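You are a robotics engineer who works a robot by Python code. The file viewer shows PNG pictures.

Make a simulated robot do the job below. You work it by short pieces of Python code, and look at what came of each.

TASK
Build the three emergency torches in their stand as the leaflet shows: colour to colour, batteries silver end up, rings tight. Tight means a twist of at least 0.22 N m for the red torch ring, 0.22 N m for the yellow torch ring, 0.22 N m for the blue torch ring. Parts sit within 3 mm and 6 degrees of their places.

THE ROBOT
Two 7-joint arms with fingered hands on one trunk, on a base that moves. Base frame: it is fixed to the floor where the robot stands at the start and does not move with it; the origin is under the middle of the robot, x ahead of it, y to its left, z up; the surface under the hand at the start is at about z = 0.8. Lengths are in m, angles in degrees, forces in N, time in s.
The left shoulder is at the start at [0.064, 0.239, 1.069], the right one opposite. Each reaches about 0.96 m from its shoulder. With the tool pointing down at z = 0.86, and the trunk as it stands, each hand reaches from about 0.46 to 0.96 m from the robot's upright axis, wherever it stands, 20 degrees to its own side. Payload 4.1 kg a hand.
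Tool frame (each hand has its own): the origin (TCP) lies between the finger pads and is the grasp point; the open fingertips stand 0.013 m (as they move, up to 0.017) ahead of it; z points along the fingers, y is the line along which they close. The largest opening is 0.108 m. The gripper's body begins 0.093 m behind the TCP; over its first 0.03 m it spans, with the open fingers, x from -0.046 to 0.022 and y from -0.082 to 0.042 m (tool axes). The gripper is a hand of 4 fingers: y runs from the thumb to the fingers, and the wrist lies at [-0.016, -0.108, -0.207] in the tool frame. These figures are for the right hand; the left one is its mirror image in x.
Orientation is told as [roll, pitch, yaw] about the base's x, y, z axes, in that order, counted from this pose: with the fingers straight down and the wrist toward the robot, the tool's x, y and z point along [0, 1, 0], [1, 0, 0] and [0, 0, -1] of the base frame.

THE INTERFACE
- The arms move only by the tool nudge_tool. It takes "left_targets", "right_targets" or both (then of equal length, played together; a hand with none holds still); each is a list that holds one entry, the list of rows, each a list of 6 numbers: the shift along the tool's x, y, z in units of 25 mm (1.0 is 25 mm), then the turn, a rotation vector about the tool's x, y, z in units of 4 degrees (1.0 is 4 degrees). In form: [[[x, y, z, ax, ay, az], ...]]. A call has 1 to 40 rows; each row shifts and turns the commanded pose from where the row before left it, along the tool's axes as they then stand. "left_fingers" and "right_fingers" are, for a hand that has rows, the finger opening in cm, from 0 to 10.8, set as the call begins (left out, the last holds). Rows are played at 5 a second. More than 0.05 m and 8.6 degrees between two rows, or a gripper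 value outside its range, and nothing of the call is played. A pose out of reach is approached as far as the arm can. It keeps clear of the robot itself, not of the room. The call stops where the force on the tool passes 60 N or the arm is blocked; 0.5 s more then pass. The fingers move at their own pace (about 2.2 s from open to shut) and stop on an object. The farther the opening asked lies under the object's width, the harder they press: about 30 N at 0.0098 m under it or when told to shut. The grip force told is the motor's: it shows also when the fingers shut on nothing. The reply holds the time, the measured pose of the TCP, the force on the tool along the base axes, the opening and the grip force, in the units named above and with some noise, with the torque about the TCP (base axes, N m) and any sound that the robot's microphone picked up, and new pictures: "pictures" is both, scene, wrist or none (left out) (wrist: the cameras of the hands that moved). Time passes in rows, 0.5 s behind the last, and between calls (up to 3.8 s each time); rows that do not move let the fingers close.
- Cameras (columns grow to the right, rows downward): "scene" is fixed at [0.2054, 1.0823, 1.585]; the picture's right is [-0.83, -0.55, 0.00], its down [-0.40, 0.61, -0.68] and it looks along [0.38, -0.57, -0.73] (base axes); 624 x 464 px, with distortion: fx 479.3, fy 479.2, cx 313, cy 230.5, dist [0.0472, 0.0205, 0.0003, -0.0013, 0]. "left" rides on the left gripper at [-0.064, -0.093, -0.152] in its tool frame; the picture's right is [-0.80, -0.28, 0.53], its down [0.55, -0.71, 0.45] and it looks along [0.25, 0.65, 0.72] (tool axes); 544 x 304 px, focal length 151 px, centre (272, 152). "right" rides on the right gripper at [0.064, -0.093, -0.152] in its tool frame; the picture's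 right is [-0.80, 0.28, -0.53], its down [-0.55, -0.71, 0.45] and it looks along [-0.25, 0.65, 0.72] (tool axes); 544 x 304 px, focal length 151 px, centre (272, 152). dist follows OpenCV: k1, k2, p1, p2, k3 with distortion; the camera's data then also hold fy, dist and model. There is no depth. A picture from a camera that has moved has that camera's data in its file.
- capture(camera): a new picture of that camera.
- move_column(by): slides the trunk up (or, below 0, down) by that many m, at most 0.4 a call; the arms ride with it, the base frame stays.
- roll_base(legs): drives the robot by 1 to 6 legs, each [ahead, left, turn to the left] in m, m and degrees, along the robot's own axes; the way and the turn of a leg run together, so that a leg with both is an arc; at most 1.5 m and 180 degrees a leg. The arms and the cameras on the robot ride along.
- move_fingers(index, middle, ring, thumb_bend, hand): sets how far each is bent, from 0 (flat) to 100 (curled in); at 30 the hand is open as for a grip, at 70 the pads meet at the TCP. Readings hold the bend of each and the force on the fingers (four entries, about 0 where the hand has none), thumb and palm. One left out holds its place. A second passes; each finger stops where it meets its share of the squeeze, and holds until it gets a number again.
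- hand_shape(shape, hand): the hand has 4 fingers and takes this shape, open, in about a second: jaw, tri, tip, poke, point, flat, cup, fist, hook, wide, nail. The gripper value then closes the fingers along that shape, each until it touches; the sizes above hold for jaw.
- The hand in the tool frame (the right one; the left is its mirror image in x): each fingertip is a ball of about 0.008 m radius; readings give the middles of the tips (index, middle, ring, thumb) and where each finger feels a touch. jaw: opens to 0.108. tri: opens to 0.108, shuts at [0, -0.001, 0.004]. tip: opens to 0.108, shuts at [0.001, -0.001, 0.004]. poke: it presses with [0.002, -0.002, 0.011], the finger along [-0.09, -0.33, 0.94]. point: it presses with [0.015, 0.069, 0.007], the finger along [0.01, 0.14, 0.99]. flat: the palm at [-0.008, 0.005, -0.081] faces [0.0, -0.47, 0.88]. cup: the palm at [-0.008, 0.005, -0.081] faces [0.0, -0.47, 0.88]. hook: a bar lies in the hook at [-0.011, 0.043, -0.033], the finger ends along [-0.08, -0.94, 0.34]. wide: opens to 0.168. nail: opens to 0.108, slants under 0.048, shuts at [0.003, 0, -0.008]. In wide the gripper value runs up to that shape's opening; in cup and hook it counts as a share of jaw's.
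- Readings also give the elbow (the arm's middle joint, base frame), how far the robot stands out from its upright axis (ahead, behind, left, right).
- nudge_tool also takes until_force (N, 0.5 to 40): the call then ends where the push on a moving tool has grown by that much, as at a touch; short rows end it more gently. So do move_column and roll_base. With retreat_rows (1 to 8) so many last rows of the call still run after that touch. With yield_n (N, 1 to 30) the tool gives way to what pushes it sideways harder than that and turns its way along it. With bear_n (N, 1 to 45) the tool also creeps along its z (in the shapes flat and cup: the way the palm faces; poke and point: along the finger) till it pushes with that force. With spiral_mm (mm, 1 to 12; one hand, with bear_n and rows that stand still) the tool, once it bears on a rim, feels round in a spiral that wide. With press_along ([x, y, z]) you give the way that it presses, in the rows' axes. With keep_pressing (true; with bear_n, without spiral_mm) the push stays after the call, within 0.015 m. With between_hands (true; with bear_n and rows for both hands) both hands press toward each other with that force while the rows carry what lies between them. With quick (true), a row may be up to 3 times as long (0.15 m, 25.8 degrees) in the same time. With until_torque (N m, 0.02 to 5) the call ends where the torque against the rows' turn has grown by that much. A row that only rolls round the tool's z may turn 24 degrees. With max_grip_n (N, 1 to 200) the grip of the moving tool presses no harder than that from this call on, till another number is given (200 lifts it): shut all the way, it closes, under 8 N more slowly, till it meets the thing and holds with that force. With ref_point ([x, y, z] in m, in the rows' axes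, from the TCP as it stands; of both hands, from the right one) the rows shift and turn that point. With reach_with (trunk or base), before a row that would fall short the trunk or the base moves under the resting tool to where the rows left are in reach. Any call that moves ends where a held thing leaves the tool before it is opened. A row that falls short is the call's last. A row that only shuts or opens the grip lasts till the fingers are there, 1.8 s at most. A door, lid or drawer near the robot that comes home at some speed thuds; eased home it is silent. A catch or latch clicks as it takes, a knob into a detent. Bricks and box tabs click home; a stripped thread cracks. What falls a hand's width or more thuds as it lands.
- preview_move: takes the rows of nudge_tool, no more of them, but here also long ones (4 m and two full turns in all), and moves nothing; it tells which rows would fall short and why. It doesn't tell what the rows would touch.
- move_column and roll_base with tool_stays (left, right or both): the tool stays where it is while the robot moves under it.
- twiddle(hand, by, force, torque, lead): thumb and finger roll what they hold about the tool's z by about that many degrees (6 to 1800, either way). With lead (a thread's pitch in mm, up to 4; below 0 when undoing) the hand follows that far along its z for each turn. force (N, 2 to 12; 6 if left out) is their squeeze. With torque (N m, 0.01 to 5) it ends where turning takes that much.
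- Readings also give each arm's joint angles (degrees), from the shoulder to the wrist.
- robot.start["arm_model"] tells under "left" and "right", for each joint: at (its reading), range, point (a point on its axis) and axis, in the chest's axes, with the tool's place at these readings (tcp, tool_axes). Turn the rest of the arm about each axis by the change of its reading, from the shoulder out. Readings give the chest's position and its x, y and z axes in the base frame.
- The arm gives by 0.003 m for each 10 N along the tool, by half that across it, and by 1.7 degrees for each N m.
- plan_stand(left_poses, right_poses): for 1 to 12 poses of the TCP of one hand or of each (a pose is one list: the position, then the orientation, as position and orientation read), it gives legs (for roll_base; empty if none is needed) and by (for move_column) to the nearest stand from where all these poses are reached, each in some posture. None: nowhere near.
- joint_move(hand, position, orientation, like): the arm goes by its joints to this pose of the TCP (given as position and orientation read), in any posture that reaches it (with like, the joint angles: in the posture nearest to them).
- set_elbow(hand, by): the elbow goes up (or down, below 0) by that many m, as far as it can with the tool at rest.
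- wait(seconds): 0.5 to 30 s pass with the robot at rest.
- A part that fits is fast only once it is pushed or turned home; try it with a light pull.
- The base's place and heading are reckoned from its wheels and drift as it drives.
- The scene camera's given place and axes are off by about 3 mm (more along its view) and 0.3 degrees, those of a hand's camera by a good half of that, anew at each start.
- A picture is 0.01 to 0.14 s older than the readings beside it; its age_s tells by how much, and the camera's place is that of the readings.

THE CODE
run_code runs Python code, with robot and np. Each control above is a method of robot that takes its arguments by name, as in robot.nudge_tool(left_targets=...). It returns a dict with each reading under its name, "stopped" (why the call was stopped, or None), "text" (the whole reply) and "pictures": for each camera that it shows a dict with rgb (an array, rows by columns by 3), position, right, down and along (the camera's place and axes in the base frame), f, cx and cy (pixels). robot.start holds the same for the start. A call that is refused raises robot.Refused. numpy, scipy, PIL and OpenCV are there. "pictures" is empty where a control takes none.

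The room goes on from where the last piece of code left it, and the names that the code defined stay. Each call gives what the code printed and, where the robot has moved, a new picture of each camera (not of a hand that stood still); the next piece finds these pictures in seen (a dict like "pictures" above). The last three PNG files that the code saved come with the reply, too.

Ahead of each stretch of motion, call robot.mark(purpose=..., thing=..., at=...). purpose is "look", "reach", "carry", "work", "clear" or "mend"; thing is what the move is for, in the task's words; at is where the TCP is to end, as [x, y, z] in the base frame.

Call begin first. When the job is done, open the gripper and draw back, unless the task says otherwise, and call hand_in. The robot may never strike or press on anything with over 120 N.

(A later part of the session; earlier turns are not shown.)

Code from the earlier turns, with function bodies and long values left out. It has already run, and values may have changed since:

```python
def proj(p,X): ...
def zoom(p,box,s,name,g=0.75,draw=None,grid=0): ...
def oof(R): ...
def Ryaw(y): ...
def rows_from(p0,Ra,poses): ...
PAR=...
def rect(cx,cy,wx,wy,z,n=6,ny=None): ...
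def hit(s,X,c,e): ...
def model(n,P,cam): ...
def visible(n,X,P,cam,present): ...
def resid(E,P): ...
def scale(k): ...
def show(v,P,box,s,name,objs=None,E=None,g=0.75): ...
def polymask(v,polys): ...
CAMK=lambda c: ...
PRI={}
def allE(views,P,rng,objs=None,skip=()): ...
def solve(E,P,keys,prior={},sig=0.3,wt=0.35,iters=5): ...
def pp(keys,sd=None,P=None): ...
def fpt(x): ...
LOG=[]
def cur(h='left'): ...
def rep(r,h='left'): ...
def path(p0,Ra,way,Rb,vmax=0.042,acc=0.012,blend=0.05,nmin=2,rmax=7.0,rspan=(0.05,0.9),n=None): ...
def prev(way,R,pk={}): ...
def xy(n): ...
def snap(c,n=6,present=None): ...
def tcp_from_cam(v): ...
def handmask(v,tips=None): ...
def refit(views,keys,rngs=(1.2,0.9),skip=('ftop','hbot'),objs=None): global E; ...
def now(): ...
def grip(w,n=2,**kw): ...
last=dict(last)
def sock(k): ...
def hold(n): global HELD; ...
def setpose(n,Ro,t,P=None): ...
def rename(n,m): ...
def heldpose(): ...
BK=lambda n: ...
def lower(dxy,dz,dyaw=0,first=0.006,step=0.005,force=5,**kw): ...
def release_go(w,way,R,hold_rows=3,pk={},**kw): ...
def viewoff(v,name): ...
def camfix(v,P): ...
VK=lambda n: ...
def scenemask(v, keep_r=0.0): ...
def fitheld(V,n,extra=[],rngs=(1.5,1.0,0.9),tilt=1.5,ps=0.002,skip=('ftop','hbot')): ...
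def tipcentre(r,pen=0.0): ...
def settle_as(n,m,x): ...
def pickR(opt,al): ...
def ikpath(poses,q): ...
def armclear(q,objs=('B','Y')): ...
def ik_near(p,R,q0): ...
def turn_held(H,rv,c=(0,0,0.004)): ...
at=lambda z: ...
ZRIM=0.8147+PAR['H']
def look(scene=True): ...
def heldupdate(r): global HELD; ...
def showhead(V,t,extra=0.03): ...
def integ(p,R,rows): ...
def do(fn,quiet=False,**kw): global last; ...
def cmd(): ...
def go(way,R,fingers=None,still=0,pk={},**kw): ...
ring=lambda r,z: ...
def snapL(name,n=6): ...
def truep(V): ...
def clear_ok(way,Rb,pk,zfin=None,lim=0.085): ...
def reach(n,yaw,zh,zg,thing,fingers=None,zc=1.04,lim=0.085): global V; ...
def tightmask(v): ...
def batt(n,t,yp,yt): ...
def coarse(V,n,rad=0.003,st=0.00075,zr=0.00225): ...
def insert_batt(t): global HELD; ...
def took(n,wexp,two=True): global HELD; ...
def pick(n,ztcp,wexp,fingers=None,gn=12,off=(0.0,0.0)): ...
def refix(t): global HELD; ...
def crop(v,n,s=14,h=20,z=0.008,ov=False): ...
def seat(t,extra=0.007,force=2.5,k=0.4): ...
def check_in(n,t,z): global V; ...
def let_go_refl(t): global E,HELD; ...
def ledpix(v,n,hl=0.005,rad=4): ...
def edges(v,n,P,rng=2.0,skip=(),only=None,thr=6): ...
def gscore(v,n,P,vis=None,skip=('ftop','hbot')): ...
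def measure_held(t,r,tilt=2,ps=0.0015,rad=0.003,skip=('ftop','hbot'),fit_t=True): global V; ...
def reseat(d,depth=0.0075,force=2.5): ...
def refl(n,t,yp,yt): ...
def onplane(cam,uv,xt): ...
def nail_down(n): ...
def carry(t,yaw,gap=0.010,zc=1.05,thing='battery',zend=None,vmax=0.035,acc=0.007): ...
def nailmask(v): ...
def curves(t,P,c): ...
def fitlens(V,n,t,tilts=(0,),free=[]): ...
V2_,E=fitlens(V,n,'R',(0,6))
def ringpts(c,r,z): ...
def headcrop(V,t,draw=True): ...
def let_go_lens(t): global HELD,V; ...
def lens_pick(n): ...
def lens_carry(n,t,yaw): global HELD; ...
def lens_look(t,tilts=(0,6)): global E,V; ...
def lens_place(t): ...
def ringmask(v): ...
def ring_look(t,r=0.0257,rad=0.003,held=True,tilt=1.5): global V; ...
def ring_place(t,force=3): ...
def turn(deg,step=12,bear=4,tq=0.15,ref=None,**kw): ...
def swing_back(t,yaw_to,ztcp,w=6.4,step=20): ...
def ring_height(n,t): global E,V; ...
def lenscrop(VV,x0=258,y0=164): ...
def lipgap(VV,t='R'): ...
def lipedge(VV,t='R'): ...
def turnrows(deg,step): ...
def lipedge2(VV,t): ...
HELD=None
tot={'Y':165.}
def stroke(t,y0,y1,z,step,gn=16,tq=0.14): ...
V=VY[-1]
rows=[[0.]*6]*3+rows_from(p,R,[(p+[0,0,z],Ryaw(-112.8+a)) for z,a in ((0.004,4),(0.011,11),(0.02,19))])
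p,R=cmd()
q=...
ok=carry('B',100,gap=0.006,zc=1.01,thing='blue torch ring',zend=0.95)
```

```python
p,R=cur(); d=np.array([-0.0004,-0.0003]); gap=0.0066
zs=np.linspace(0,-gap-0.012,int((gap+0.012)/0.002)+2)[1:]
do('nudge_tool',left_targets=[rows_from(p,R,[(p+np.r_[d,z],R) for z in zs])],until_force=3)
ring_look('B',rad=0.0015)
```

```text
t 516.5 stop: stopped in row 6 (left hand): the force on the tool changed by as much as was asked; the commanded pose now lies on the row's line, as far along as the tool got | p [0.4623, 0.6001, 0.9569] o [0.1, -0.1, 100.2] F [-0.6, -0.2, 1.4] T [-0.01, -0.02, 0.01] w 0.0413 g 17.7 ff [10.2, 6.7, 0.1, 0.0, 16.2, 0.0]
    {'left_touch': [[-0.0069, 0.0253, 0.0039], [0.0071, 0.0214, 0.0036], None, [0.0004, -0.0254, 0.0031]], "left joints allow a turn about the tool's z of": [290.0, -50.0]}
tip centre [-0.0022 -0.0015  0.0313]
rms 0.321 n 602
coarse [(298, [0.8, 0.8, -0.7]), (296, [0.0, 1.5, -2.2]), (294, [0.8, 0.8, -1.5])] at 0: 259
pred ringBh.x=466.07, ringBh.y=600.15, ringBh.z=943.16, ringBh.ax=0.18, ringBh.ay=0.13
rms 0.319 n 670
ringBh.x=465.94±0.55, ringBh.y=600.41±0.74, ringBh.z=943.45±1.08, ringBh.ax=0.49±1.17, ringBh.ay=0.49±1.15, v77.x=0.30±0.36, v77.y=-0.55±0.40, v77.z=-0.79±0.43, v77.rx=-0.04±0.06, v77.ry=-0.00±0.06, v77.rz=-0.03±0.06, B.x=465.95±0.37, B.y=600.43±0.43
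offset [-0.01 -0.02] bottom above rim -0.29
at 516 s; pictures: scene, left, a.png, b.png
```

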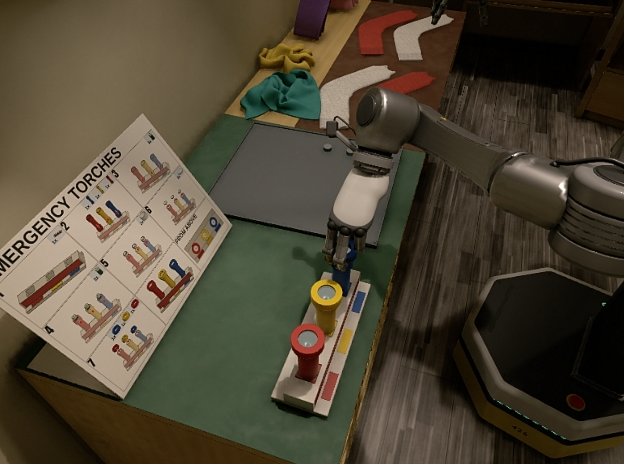

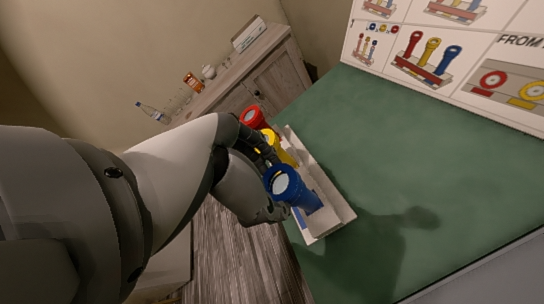

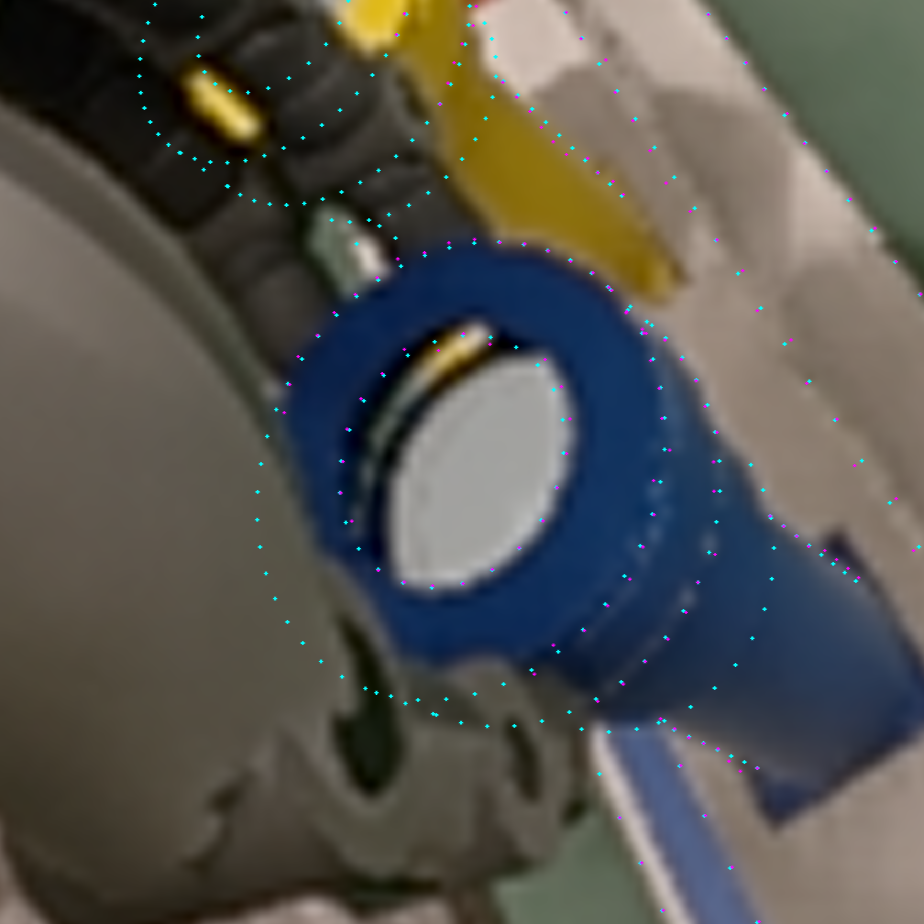

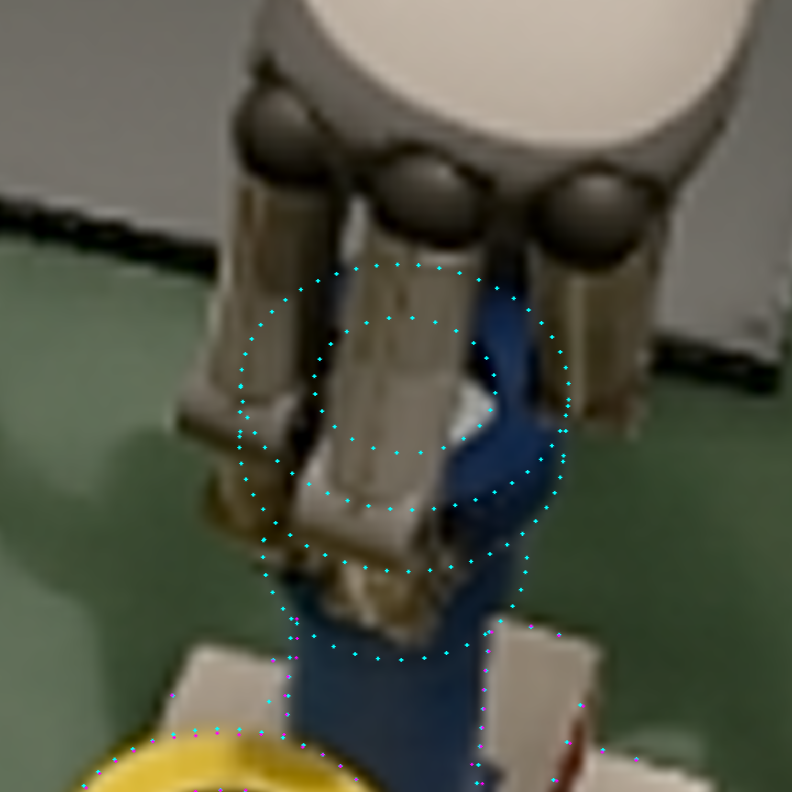

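```python
robot.mark(purpose='work',thing='blue torch ring',at=[float(xy('B')[0]),float(xy('B')[1]),0.947])
p,R=cur(); d=np.array([0.0007,-0.0007])
rows=rows_from(p,R,[(p+np.r_[d*f,0],R) for f in (0.6,1.0)])+[[0.]*6]*2+turnrows(205,11)
do('nudge_tool',left_targets=[rows],bear_n=4,until_torque=0.15,ref_point=[-0.003,-0.0012,0.0])
tot['B']=100.2-oof(cur()[1])[2]
VB=[look()]; print(lipedge2(VB[-1],'B'))
zoom(VB[-1]['left'],(245,135,335,225),11,'b.png'); zoom(VB[-1]['scene'],(300,215,390,305),9,'a.png');
```

```text
t 521.8 stop: None | p [0.4692, 0.5966, 0.9485] o [0.4, -0.1, -105.1] F [0.5, 0.7, 2.9] T [-0.05, 0.03, 0.06] w 0.0412 g 18.1 ff [9.5, 6.8, 0.0, 0.0, 15.7, 0.0]
    {'left_touch': [[-0.0083, 0.0237, 0.004], [0.0058, 0.0219, 0.0037], None, [0.0008, -0.0269, 0.0032]], "left joints allow a turn about the tool's z of": [80.0, -250.0]}
(8.6, array([0.4657, 0.5995]))
at 522 s; pictures: scene, left, b.png, a.png
```

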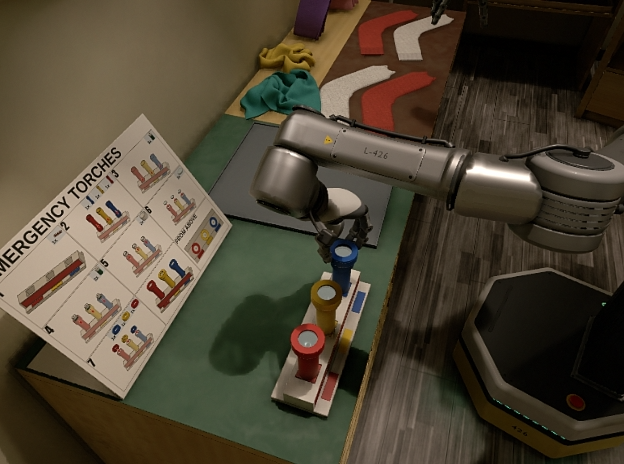

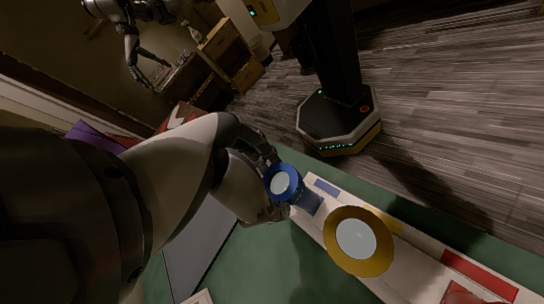

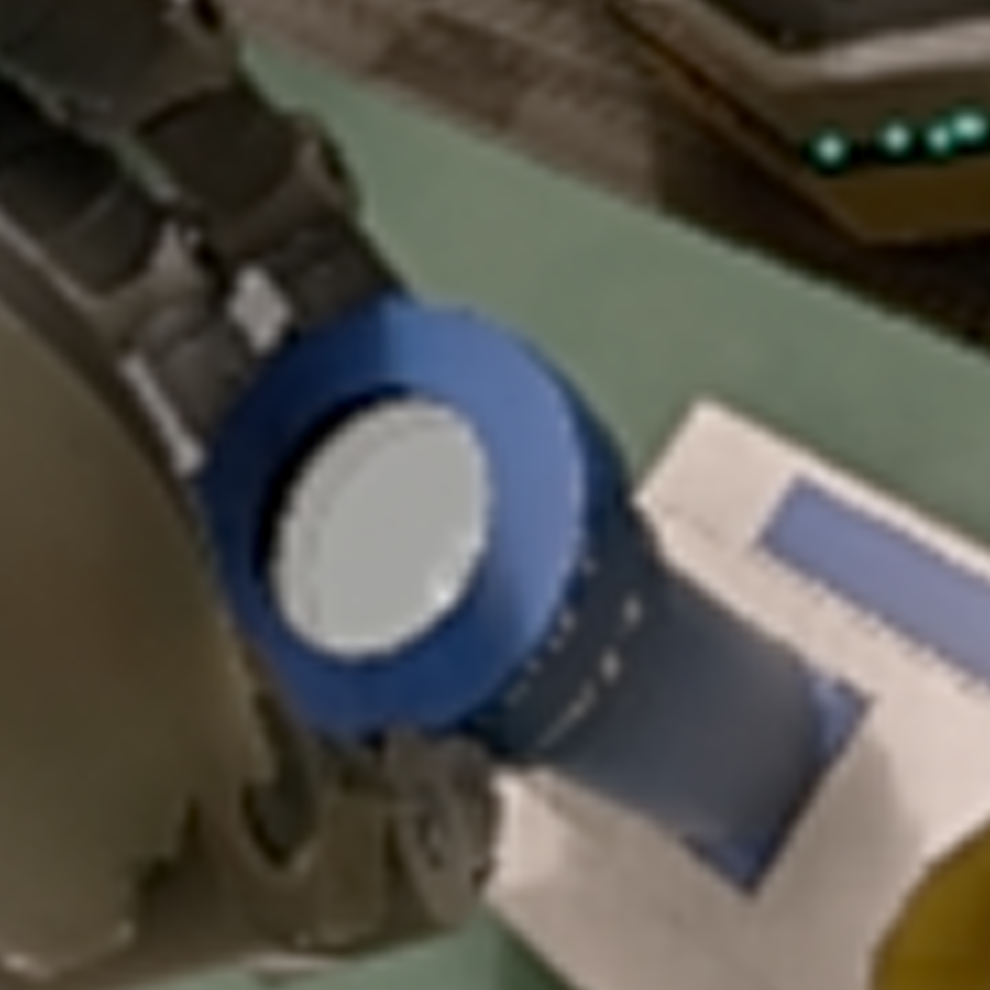

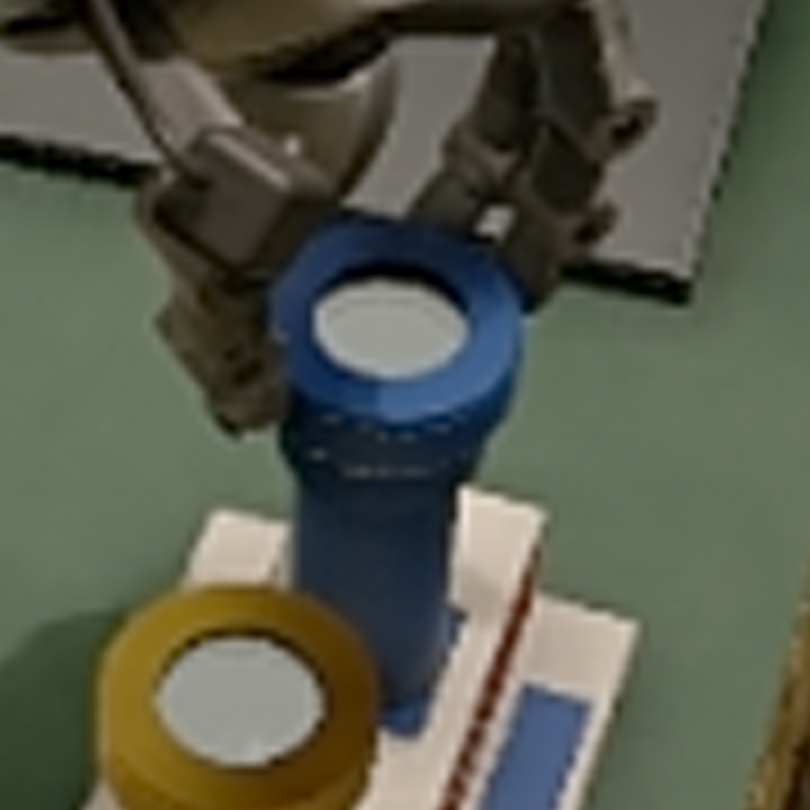

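```python
heldpose(); HELD=None
ok=stroke('B',125,-105,0.9495,15)
ok=ok and stroke('B',125,-105,0.9487,15)
VB.append(look()); print(lipedge2(VB[-1],'B'))
zoom(VB[-1]['left'],(245,135,335,225),9,'b.png');
```

```text
t 526.3 stop: None | p [0.4642, 0.6014, 0.9481] o [-0.2, -0.4, 125.6] F [0.1, 0.2, -0.3] T [-0.02, -0.01, 0.02] w 0.0633 g 0.1 ff [0.0, 0.0, 0.1, 0.0, 0.0, 0.0]
    {"left joints allow a turn about the tool's z of": [310.0, -20.0]}
    err mm [-1.8  1.  -1.4] deg [0.4 0.1 0.6]
t 528.0 stop: None | p [0.4642, 0.6014, 0.9476] o [0.1, -0.6, 125.4] F [-0.4, -0.7, -0.6] T [-0.01, -0.02, 0.01] w 0.0415 g 16.4 ff [7.2, 8.5, 0.0, 0.0, 15.7, 0.0]
    {'left_mean force': [-0.18, -0.01, 0.2], 'left_touch': [[-0.0093, 0.023, 0.0044], [0.0084, 0.0227, 0.0035], None, [0.0014, -0.0258, 0.0023]], "left joints allow a turn about the tool's z of": [310.0, -20.0]}
    err mm [-1.2  0.7 -1.5] deg [0.3 0.4 0.2]
t 531.9 stop: None | p [0.4641, 0.5998, 0.9474] o [-0.3, 0.0, -105.1] F [0.4, -1.9, 3.2] T [-0.14, 0.02, 0.0] w 0.04 g 16.3 ff [8.1, 9.2, 0.0, 0.1, 14.8, 0.0]
    {'left_touch': [[-0.0089, 0.0229, 0.0036], [0.0076, 0.0224, 0.0049], None, [0.0029, -0.0265, 0.0031]], "left joints allow a turn about the tool's z of": [80.0, -250.0]}
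total 436
t 536.6 stop: None | p [0.4668, 0.6012, 0.9465] o [-0.1, -0.5, 125.0] F [1.4, -0.5, -0.7] T [0.04, 0.0, 0.02] w 0.0643 g 0.1 ff [0.0, 0.0, 0.0, 0.0, 0.0, 0.1]
    {"left joints allow a turn about the tool's z of": [310.0, -20.0]}
    err mm [ 0.8  0.8 -2.2] deg [ 0.5  0.2 -0. ]
t 538.3 stop: None | p [0.4659, 0.6014, 0.9476] o [-0.1, -0.6, 124.9] F [-0.5, 0.1, -0.1] T [-0.05, 0.0, -0.01] w 0.0436 g 15.7 ff [7.6, 7.5, 0.0, 0.1, 14.8, 0.0]
    {'left_mean force': [0.0, -0.2, 0.01], 'left_touch': [[-0.0066, 0.0236, 0.0039], [0.0069, 0.0251, 0.0038], None, [0.0023, -0.0261, 0.0033]], "left joints allow a turn about the tool's z of": [310.0, -20.0]}
    err mm [-0.3  0.7 -0.4] deg [ 0.4  0.2 -0.1]
t 542.2 stop: None | p [0.4647, 0.6, 0.9457] o [0.0, -0.1, -105.0] F [-1.0, -0.7, 3.2] T [-0.12, 0.0, 0.02] w 0.0426 g 16.2 ff [7.8, 8.3, 0.0, 0.1, 14.0, 0.0]
    {'left_touch': [[-0.0078, 0.0244, 0.004], [0.0071, 0.0253, 0.0038], None, [0.0027, -0.0265, 0.0024]], "left joints allow a turn about the tool's z of": [80.0, -250.0]}
total 666
(8.6, array([0.4662, 0.6008]))
at 542 s; pictures: scene, left, b.png
```

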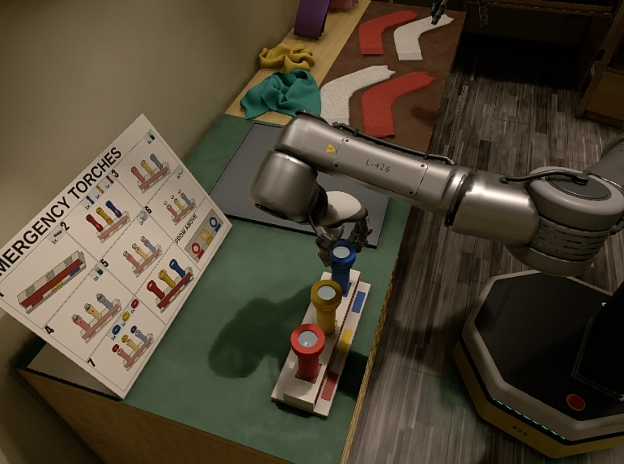

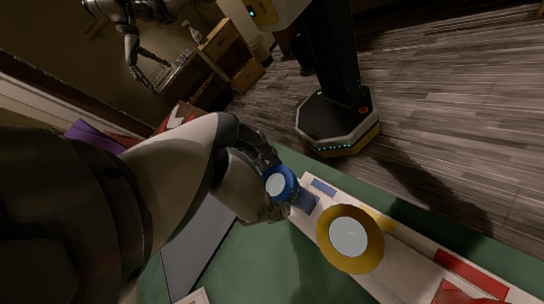

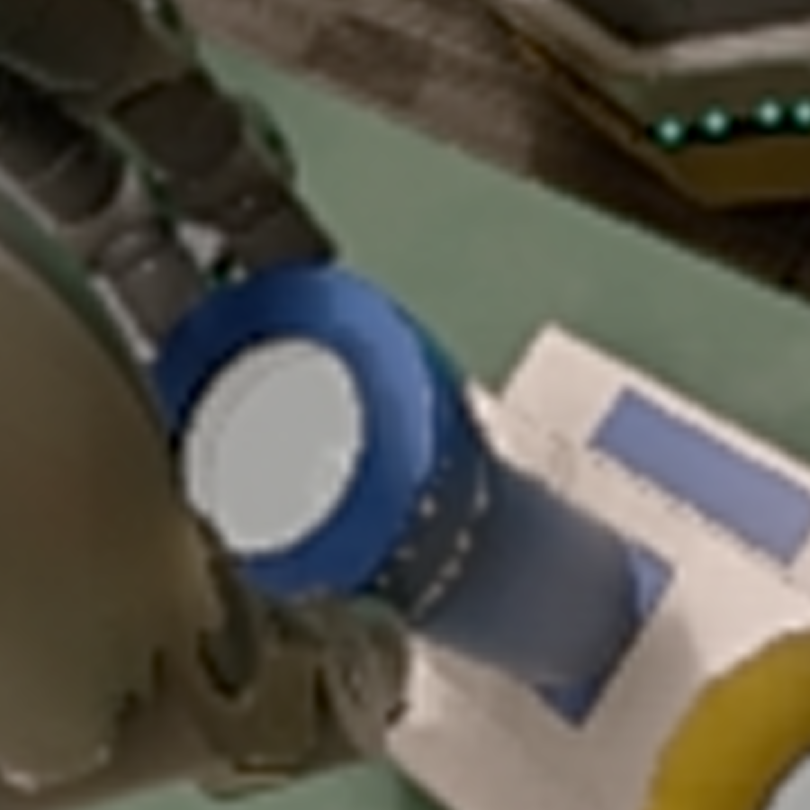

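```python
q=np.array(last['left_joint angles']); print(q)
for y in [-105,-120,-130,-140,-150,-160,-170]:
    q=ik_near(np.r_[xy('B'),0.946],Ryaw(y),q); print(y,np.round(q,0),armclear(q,('B','Y','R')))
rows=turnrows(35,20)+turnrows(-268,22)+turnrows(290,22)
print(len(rows),robot.preview_move(left_targets=[rows])['text'])
```

```text
[  74.6   97.9  -74.9   77.1  140.5 -101.5 -104.9]
-105 [  75.   97.  -75.   76.  140. -102. -105.] (array([0.186, 0.594, 1.177]), [0.217, 0.207, 0.221])
-120 [  76.   94.  -74.   75.  136. -110. -116.] (array([0.206, 0.589, 1.172]), [0.213, 0.209, 0.228])
-130 [  76.   92.  -74.   75.  133. -114. -123.] (array([0.217, 0.586, 1.169]), [0.211, 0.21, 0.234])
-140 [  85.   91.  -86.   76.  132. -115. -133.] (array([0.228, 0.579, 1.184]), [0.213, 0.215, 0.245])
-150 [  93.   90.  -97.   78.  131. -115. -142.] (array([0.235, 0.571, 1.198]), [0.214, 0.222, 0.257])
-160 [  97.   89. -103.   81.  128. -115. -151.] (array([0.239, 0.566, 1.207]), [0.216, 0.228, 0.267])
-170 [ 100.   89. -106.   84.  124. -115. -159.] (array([0.24 , 0.564, 1.212]), [0.216, 0.233, 0.277])
32 every row is in reach
left fingertips at the last pose, as now bent (base frame): [[0.437, 0.602, 0.941], [0.442, 0.583, 0.941], [0.479, 0.576, 1.016], [0.497, 0.608, 0.942]]
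at 542 s; pictures: scene
```

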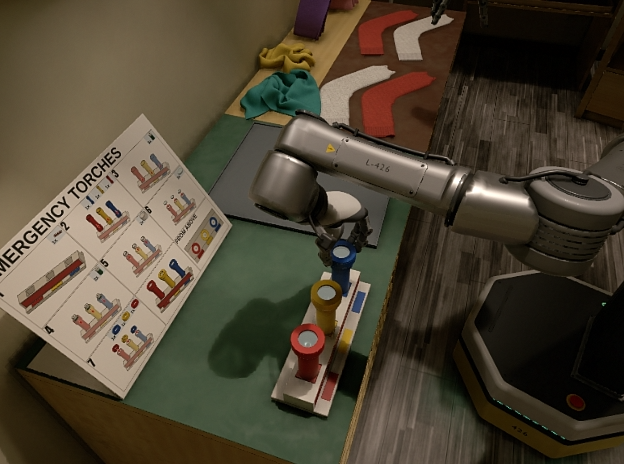

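```python
turn(25,step=13,bear=3,tq=0.14); tot['B']+=25
ok=not last['stopped'] and stroke('B',128,-130,0.9475,14)
if ok:
    VB.append(look()); print(lipedge2(VB[-1],'B'))
    swing_back('B',128,0.9465,step=22); grip(0,n=3,max_grip_n=16)
    ff=last['left_finger forces']
    if not last['stopped'] and min(ff[0],ff[1])>3:
        a=oof(cur()[1])[2]; w=[6]+[12]*8+[9]*2+[7]*22+[3.5]; print(sum(w))
        do('nudge_tool',left_targets=[[[0.,0,0,0,0,x/4] for x in w]],bear_n=3,until_torque=0.14)
        tot['B']+=a-oof(cur()[1])[2]; print(tot)
VB.append(look()); print(lipedge2(VB[-1],'B'))
print(last['text'][:300],last['left_joint angles'])
```

```text
t 543.3 stop: None | p [0.4644, 0.6005, 0.9456] o [-0.3, -0.1, -129.9] F [-1.2, -0.9, 3.4] T [-0.09, 0.07, -0.01] w 0.0426 g 16.5 ff [8.9, 9.3, 0.1, 0.0, 13.9, 0.0]
    {'left_touch': [[-0.0071, 0.0232, 0.0043], [0.0074, 0.0251, 0.0043], None, [0.002, -0.0259, 0.0033]], "left joints allow a turn about the tool's z of": [60.0, -270.0]}
t 548.2 stop: None | p [0.4679, 0.5996, 0.9473] o [-0.1, 0.1, 128.2] F [-0.2, -0.3, 0.6] T [0.0, 0.01, 0.01] w 0.0659 g 0.0 ff [0.0, 0.0, 0.0, 0.0, 0.0, 0.0]
    {"left joints allow a turn about the tool's z of": [310.0, -20.0]}
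    err mm [ 1.9 -0.8 -0.2] deg [-0.  -0.1  0.2]
t 550.6 stop: None | p [0.4681, 0.5993, 0.9468] o [-0.1, 0.1, 128.2] F [-0.1, 0.9, -0.9] T [0.01, 0.03, 0.07] w 0.0423 g 15.9 ff [7.8, 8.4, 0.0, 0.0, 15.2, 0.1]
    {'left_mean force': [0.15, 0.26, 0.02], 'left_touch': [[-0.0078, 0.0219, 0.0038], [0.0085, 0.0241, 0.0039], None, [0.0033, -0.0256, 0.0031]], "left joints allow a turn about the tool's z of": [310.0, -20.0]}
    err mm [ 1.6 -0.9 -0.6] deg [-0.  -0.1  0.1]
t 555.1 stop: None | p [0.4666, 0.601, 0.9465] o [0.4, -0.2, -130.1] F [-1.2, -0.7, 2.7] T [-0.15, 0.1, 0.03] w 0.0407 g 15.9 ff [8.2, 9.4, 0.1, 0.0, 15.6, 0.1]
    {'left_touch': [[-0.0075, 0.0216, 0.0037], [0.0078, 0.0238, 0.0034], None, [0.0031, -0.0257, 0.0033]], "left joints allow a turn about the tool's z of": [60.0, -270.0]}
total 949
(9.5, array([0.4688, 0.599 ]))
t 560.1 stop: None | p [0.4662, 0.5994, 0.9456] o [0.0, -0.5, 128.0] F [0.0, 0.5, -0.1] T [0.0, 0.01, -0.03] w 0.064 g 0.0 ff [0.0, 0.1, 0.0, 0.0, 0.0, 0.1]
    {"left joints allow a turn about the tool's z of": [310.0, -20.0]}
    err mm [ 0.2 -1.  -0.9] deg [0.4 0.3 0. ]
t 561.8 stop: None | p [0.4663, 0.5995, 0.9453] o [0.1, -0.6, 127.9] F [0.3, 1.3, -0.2] T [0.06, 0.03, 0.03] w 0.043 g 16.3 ff [7.7, 7.9, 0.1, 0.0, 15.0, 0.0]
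    {'left_mean force': [-0.21, 0.27, 0.02], 'left_touch': [[-0.0086, 0.0239, 0.0037], [0.0077, 0.0247, 0.0045], None, [0.002, -0.0247, 0.0027]], "left joints allow a turn about the tool's z of": [310.0, -20.0]}
    err mm [ 0.3 -0.6 -0.9] deg [ 0.3  0.4 -0.1]
277.5
t 566.3 stop: stopped in row 20 (left hand): the torque grew by the amount asked; the commanded pose is now the measured one | p [0.467, 0.5997, 0.9436] o [0.5, 0.2, -45.6] F [-0.8, -1.0, 2.4] T [-0.05, 0.0, -0.02] w 0.0422 g 16.6 ff [8.0, 7.7, 0.0, 0.0, 15.0, 0.1]
    {'left_touch': [[-0.0099, 0.0237, 0.0044], [0.0089, 0.0242, 0.0036], None, [0.0022, -0.0262, 0.0027]], "left joints allow a turn about the tool's z of": [140.0, -190.0]}
{'Y': np.float64(1111.0), 'B': np.float64(1122.5)}
(10.0, array([0.4661, 0.6013]))
time: 566.3
left_position: [0.467, 0.5997, 0.9436]
left_orientation: [0.5, 0.2, -45.6]
left_force: [-0.8, -1.0, 2.4]
left_wrist_torque: [-0.05, 0.0, -0.02]
left_grip_width: 0.0422
left_gripper_force: 16.6
left_shape: tri
left_bend: [54.0, 55.0, 100.0, 55.0]
left_finger forces: [8.0, 7.7, 0.0, 0.0, 1 [78.6, 114.9, -83.9, 99.3, 137.3, -59.8, -55.3]
at 566 s; pictures: scene, left
```

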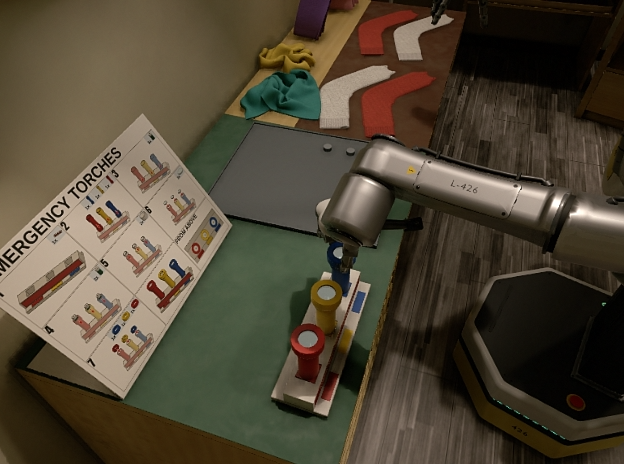

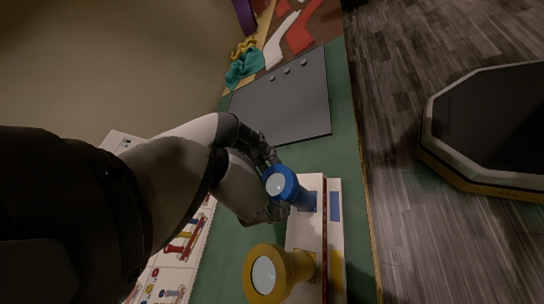

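```python
rows=[[0.]*6]*1+[[0.,0,0,0,0,0.5]]*10
do('nudge_tool',left_targets=[rows],left_fingers=0,max_grip_n=28,bear_n=3,until_torque=0.35)
print(last['text'][:600])
```

```text
t 569.2 stop: stopped in row 7 (left hand): the torque grew by the amount asked; the commanded pose is now the measured one | p [0.4667, 0.5999, 0.9443] o [0.1, 0.0, -55.0] F [-1.5, -1.5, 1.5] T [-0.06, -0.01, 0.23] w 0.0383 g 28.7 ff [14.1, 15.7, 0.0, 0.0, 27.5, 0.1]
    {'left_touch': [[-0.0081, 0.0244, 0.0041], [0.007, 0.0236, 0.0038], None, [0.0022, -0.0245, 0.0026]], "left joints allow a turn about the tool's z of": [130.0, -200.0]}
time: 569.2
left_position: [0.4667, 0.5999, 0.9443]
left_orientation: [0.1, 0.0, -55.0]
left_force: [-1.5, -1.5, 1.5]
left_wrist_torque: [-0.06, -0.01, 0.23]
left_grip_width: 0.0383
left_gripper_force: 28.7
left_shape: tri
left_bend: [54.0, 55.0, 100.0, 55.0]
left_finger forces: [14.1, 15.7, 0.0, 0.0, 27.5, 0.1]
left_fingertips: [[-0.009, 0.0288, 0.0031], [0.009, 0.0288, 0.0044], [0.0269, -0.005, -0.0709], [0.0025, -0.0292, 0.0025]]
left_touch: [[-0.0081, 0.0244, 0.0041], [0.007, 0.0236, 0.0038], -, [0.0022, -0.0245, 0.0026]]
left_joint angles: [78.7, 112.3, -83.7, 94.5, 141.0, -66.8, -65.5]
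l
at 569 s; pictures: scene, left
```

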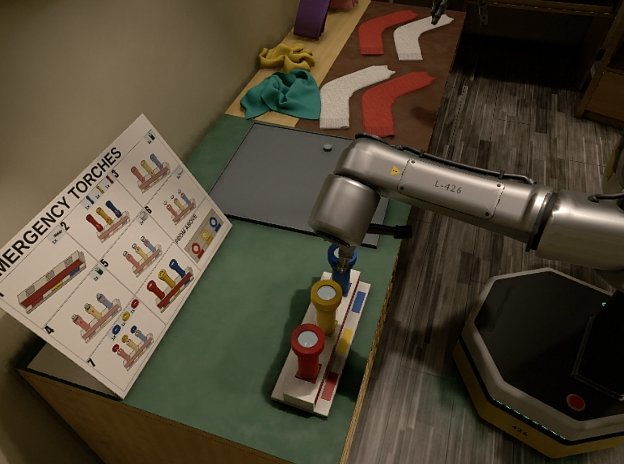

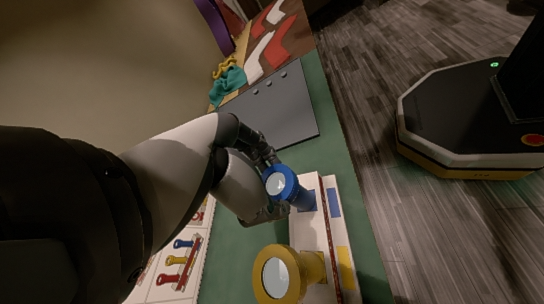

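```python
do('nudge_tool',left_targets=[[[0.,0,0,0,0,0.28]]*2+[[0.]*6]*2])
print(last['text'][:300])
VB.append(look()); print(lipedge2(VB[-1],'B'))
print([ (r['time'],{k:v for k,v in r.items() if 'sound' in k or 'heard' in k}) for fn,r in LOG if any('sound' in k or 'heard' in k for k in r)])
print([ (r['time'],[l for l in r['text'].split('\n') if any(w in l.lower() for w in ('sound','crack','thud','click','heard','microphone'))]) for fn,r in LOG if any(w in r['text'].lower() for w in ('sound','crack','thud','click','heard','microphone'))])
```

```text
t 570.5 stop: None | p [0.4669, 0.5998, 0.9443] o [0.0, -0.1, -57.1] F [-2.6, 0.7, 0.9] T [0.0, 0.03, 0.37] w 0.0383 g 28.1 ff [14.4, 15.4, 0.1, 0.0, 28.5, 0.1]
    {'left_mean force': [-2.16, -0.22, 0.76], 'left_touch': [[-0.0079, 0.024, 0.0038], [0.0071, 0.0233, 0.0036], None, [0.0027, -0.0251, 0.003]], "left joints allow a turn about the tool's z of": [130.0, -200.0]}
    err mm [ 0.2 -0.1  0. ] deg [-0.1  0.   0.1]
time: 570.5
left_position: [0.4669, 0.5998, 0.9443]
left_orientation: [0.0, -0.1, -57.1]
left_force: [-2.6, 0.7, 0.9]
left_mean force: [-2.16, -0.22, 0.76]
left_wrist_torque: [0.0, 0.03, 0.37]
left_grip_width: 0.0383
left_gripper_force: 28.1
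left_shape: tri
left_bend: [54.0, 55.0, 100.0, 55.0]
left_
(10.1, array([0.465 , 0.6012]))
[]
[]
at 570 s; pictures: scene
```

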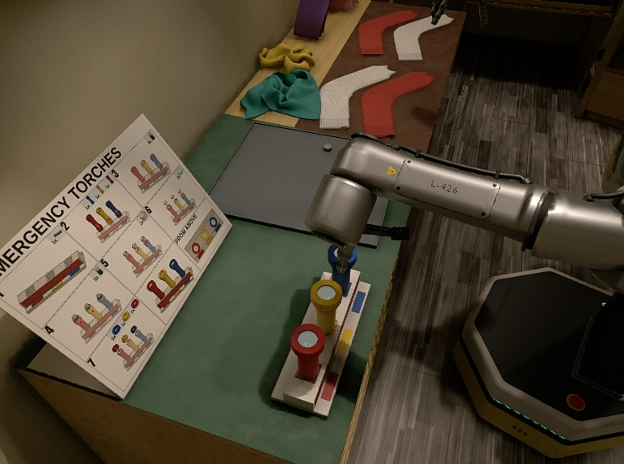

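```python
PAR['ringBh.x'],PAR['ringBh.y']=xy('B'); PAR['ringBh.z']=ZRIM+0.003-PAR['hg']; PAR['ringBh.ax']=PAR['ringBh.ay']=0.
p,R=cur(); end=np.array([0.54,0.42,1.06]); way=[[p[0],p[1],1.06],end]; Rb=Ryaw(-25); pk=dict(vmax=0.03,acc=0.005,blend=0.06,rspan=(0.25,0.9))
rows=[[0.]*6]*3+rows_from(p,R,path(p,R,way,Rb,**pk))
r=robot.preview_move(left_targets=[rows]); print(len(rows),r['text'])
if 'every row' in r['text']:
    robot.mark(purpose='clear',thing='blue torch ring',at=[float(v) for v in end])
    do('nudge_tool',left_targets=[rows],left_fingers=8.0)
    V=look()
    zoom(V['scene'],(255,230,395,425),5,'a.png')
    zoom(V['scene'],(0,105,240,405),4,'b.png');
```

```text
18 every row is in reach
left fingertips at the last pose, as now bent (base frame): [[0.56, 0.398, 1.053], [0.567, 0.415, 1.053], [0.544, 0.445, 1.129], [0.511, 0.433, 1.054]]
t 575.9 stop: None | p [0.5371, 0.417, 1.0582] o [0.4, 0.2, -25.3] F [-0.4, -0.4, 0.6] T [-0.03, 0.03, 0.0] w 0.0819 g 0.0 ff [0.0, 0.0, 0.0, 0.0, 0.0, 0.0]
    {"left joints allow a turn about the tool's z of": [180.0, -170.0]}
    err mm [-2.4 -2.7 -1.5] deg [ 0.3  0.  -0.2]
at 576 s; pictures: scene, left, a.png, b.png
```

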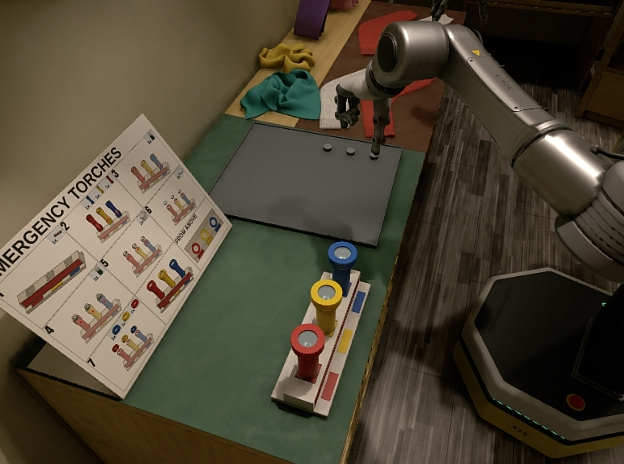

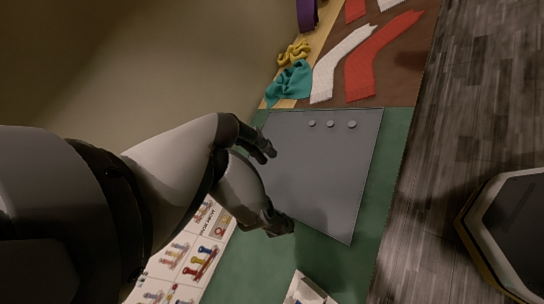

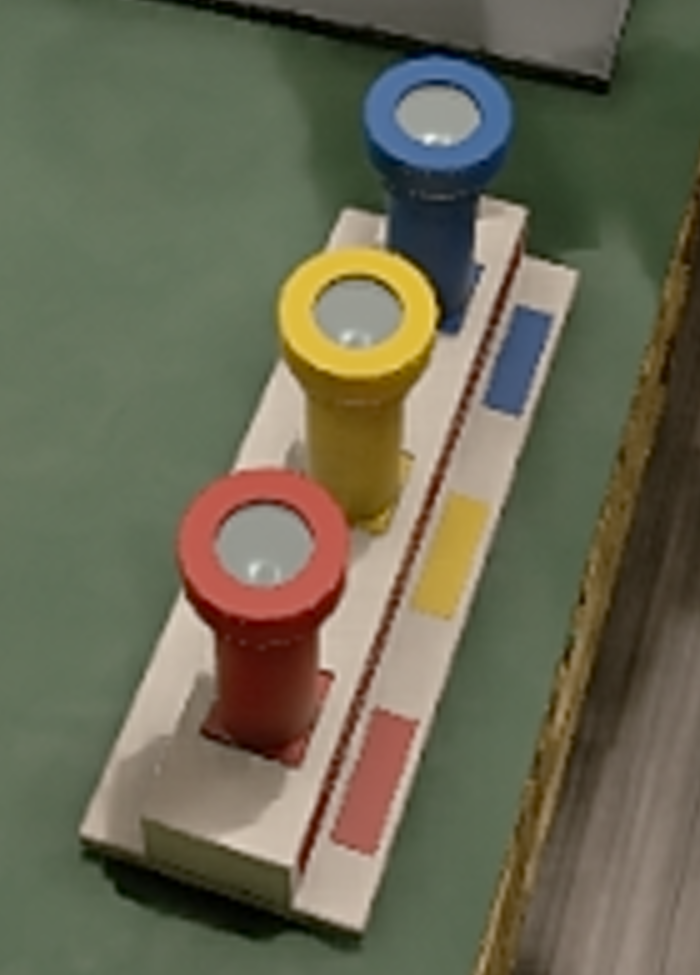

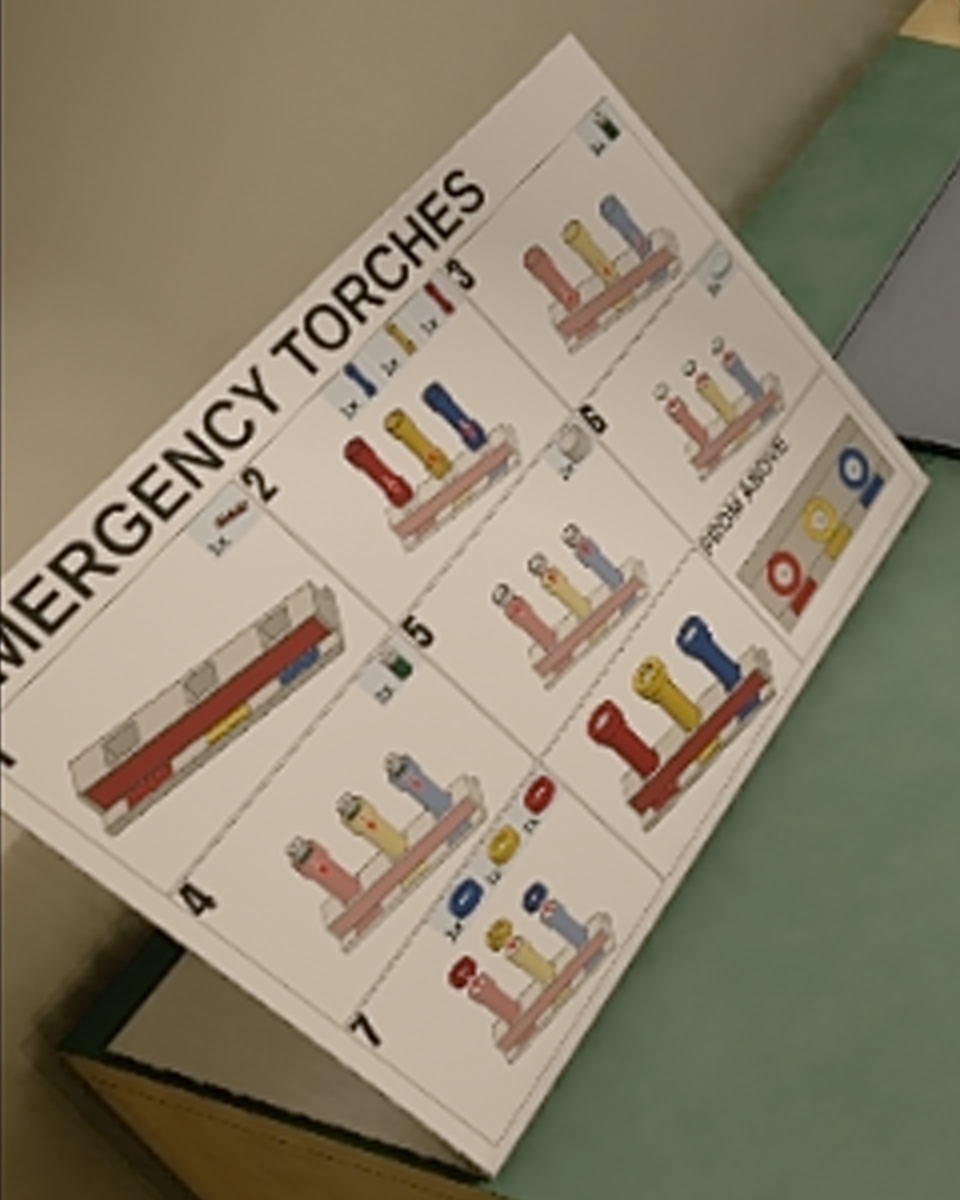

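```python
P0=dict(PAR); v=snap('scene',n=10)
ks=['sx','sy','syaw']
for t in 'RYB':
    n='ring'+t+'h'
    for k in 'xy': PRI[n+'.'+k]=(PAR[n+'.'+k],0.005); ks.append(n+'.'+k)
sd=refit([v],ks,(1.5,1.0)); pp(ks,sd)
for t in 'RYB': print(t,'ring off its axis, mm',((xy('ring'+t+'h')-xy(t))*1000).round(1))
show(v,PAR,(255,230,395,425),5,'a.png',E=E)
print(last['left_position'],last['left_grip_width'],last['right_position'],last['right_grip_width'])
```

```text
rms 0.285 n 461
sx=443.49±0.20, sy=687.92±0.35, syaw=14.23±0.13, ringRh.x=421.31±0.25, ringRh.y=775.11±0.27, ringYh.x=443.56±0.26, ringYh.y=687.73±0.28, ringBh.x=465.74±0.30, ringBh.y=600.38±0.33
R ring off its axis, mm [-0.1  0.2]
Y ring off its axis, mm [-0.5  0.2]
B ring off its axis, mm [-0.2 -0.1]
[0.5371, 0.417, 1.0582] 0.0819 [0.5798, -0.1589, 1.0382] 0.1076
at 576 s; pictures: a.png
```

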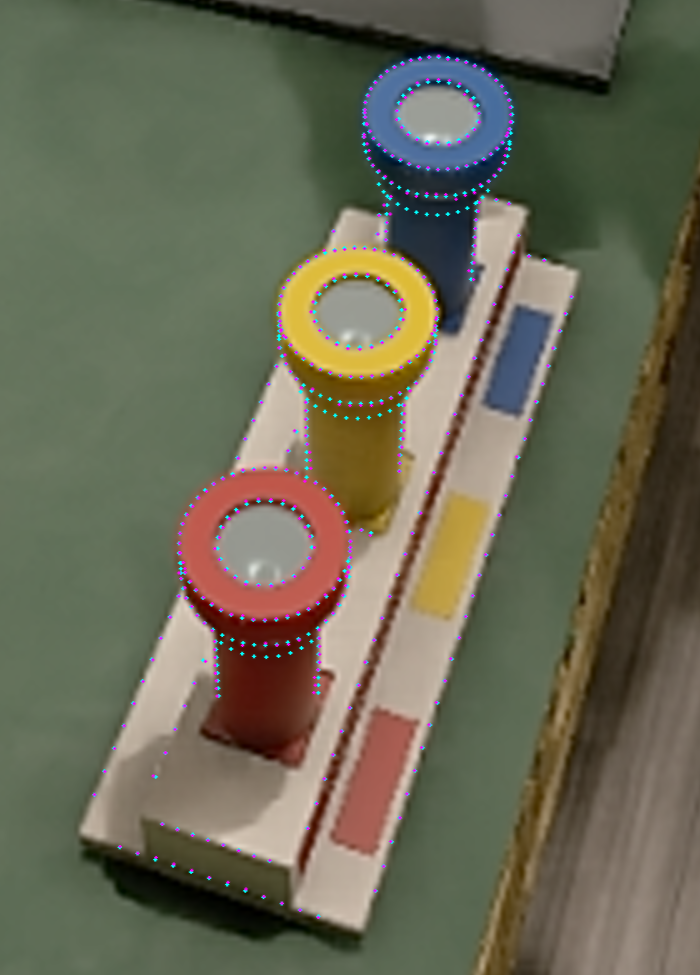

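Request:
hand_in()

```text
Handed in.
```

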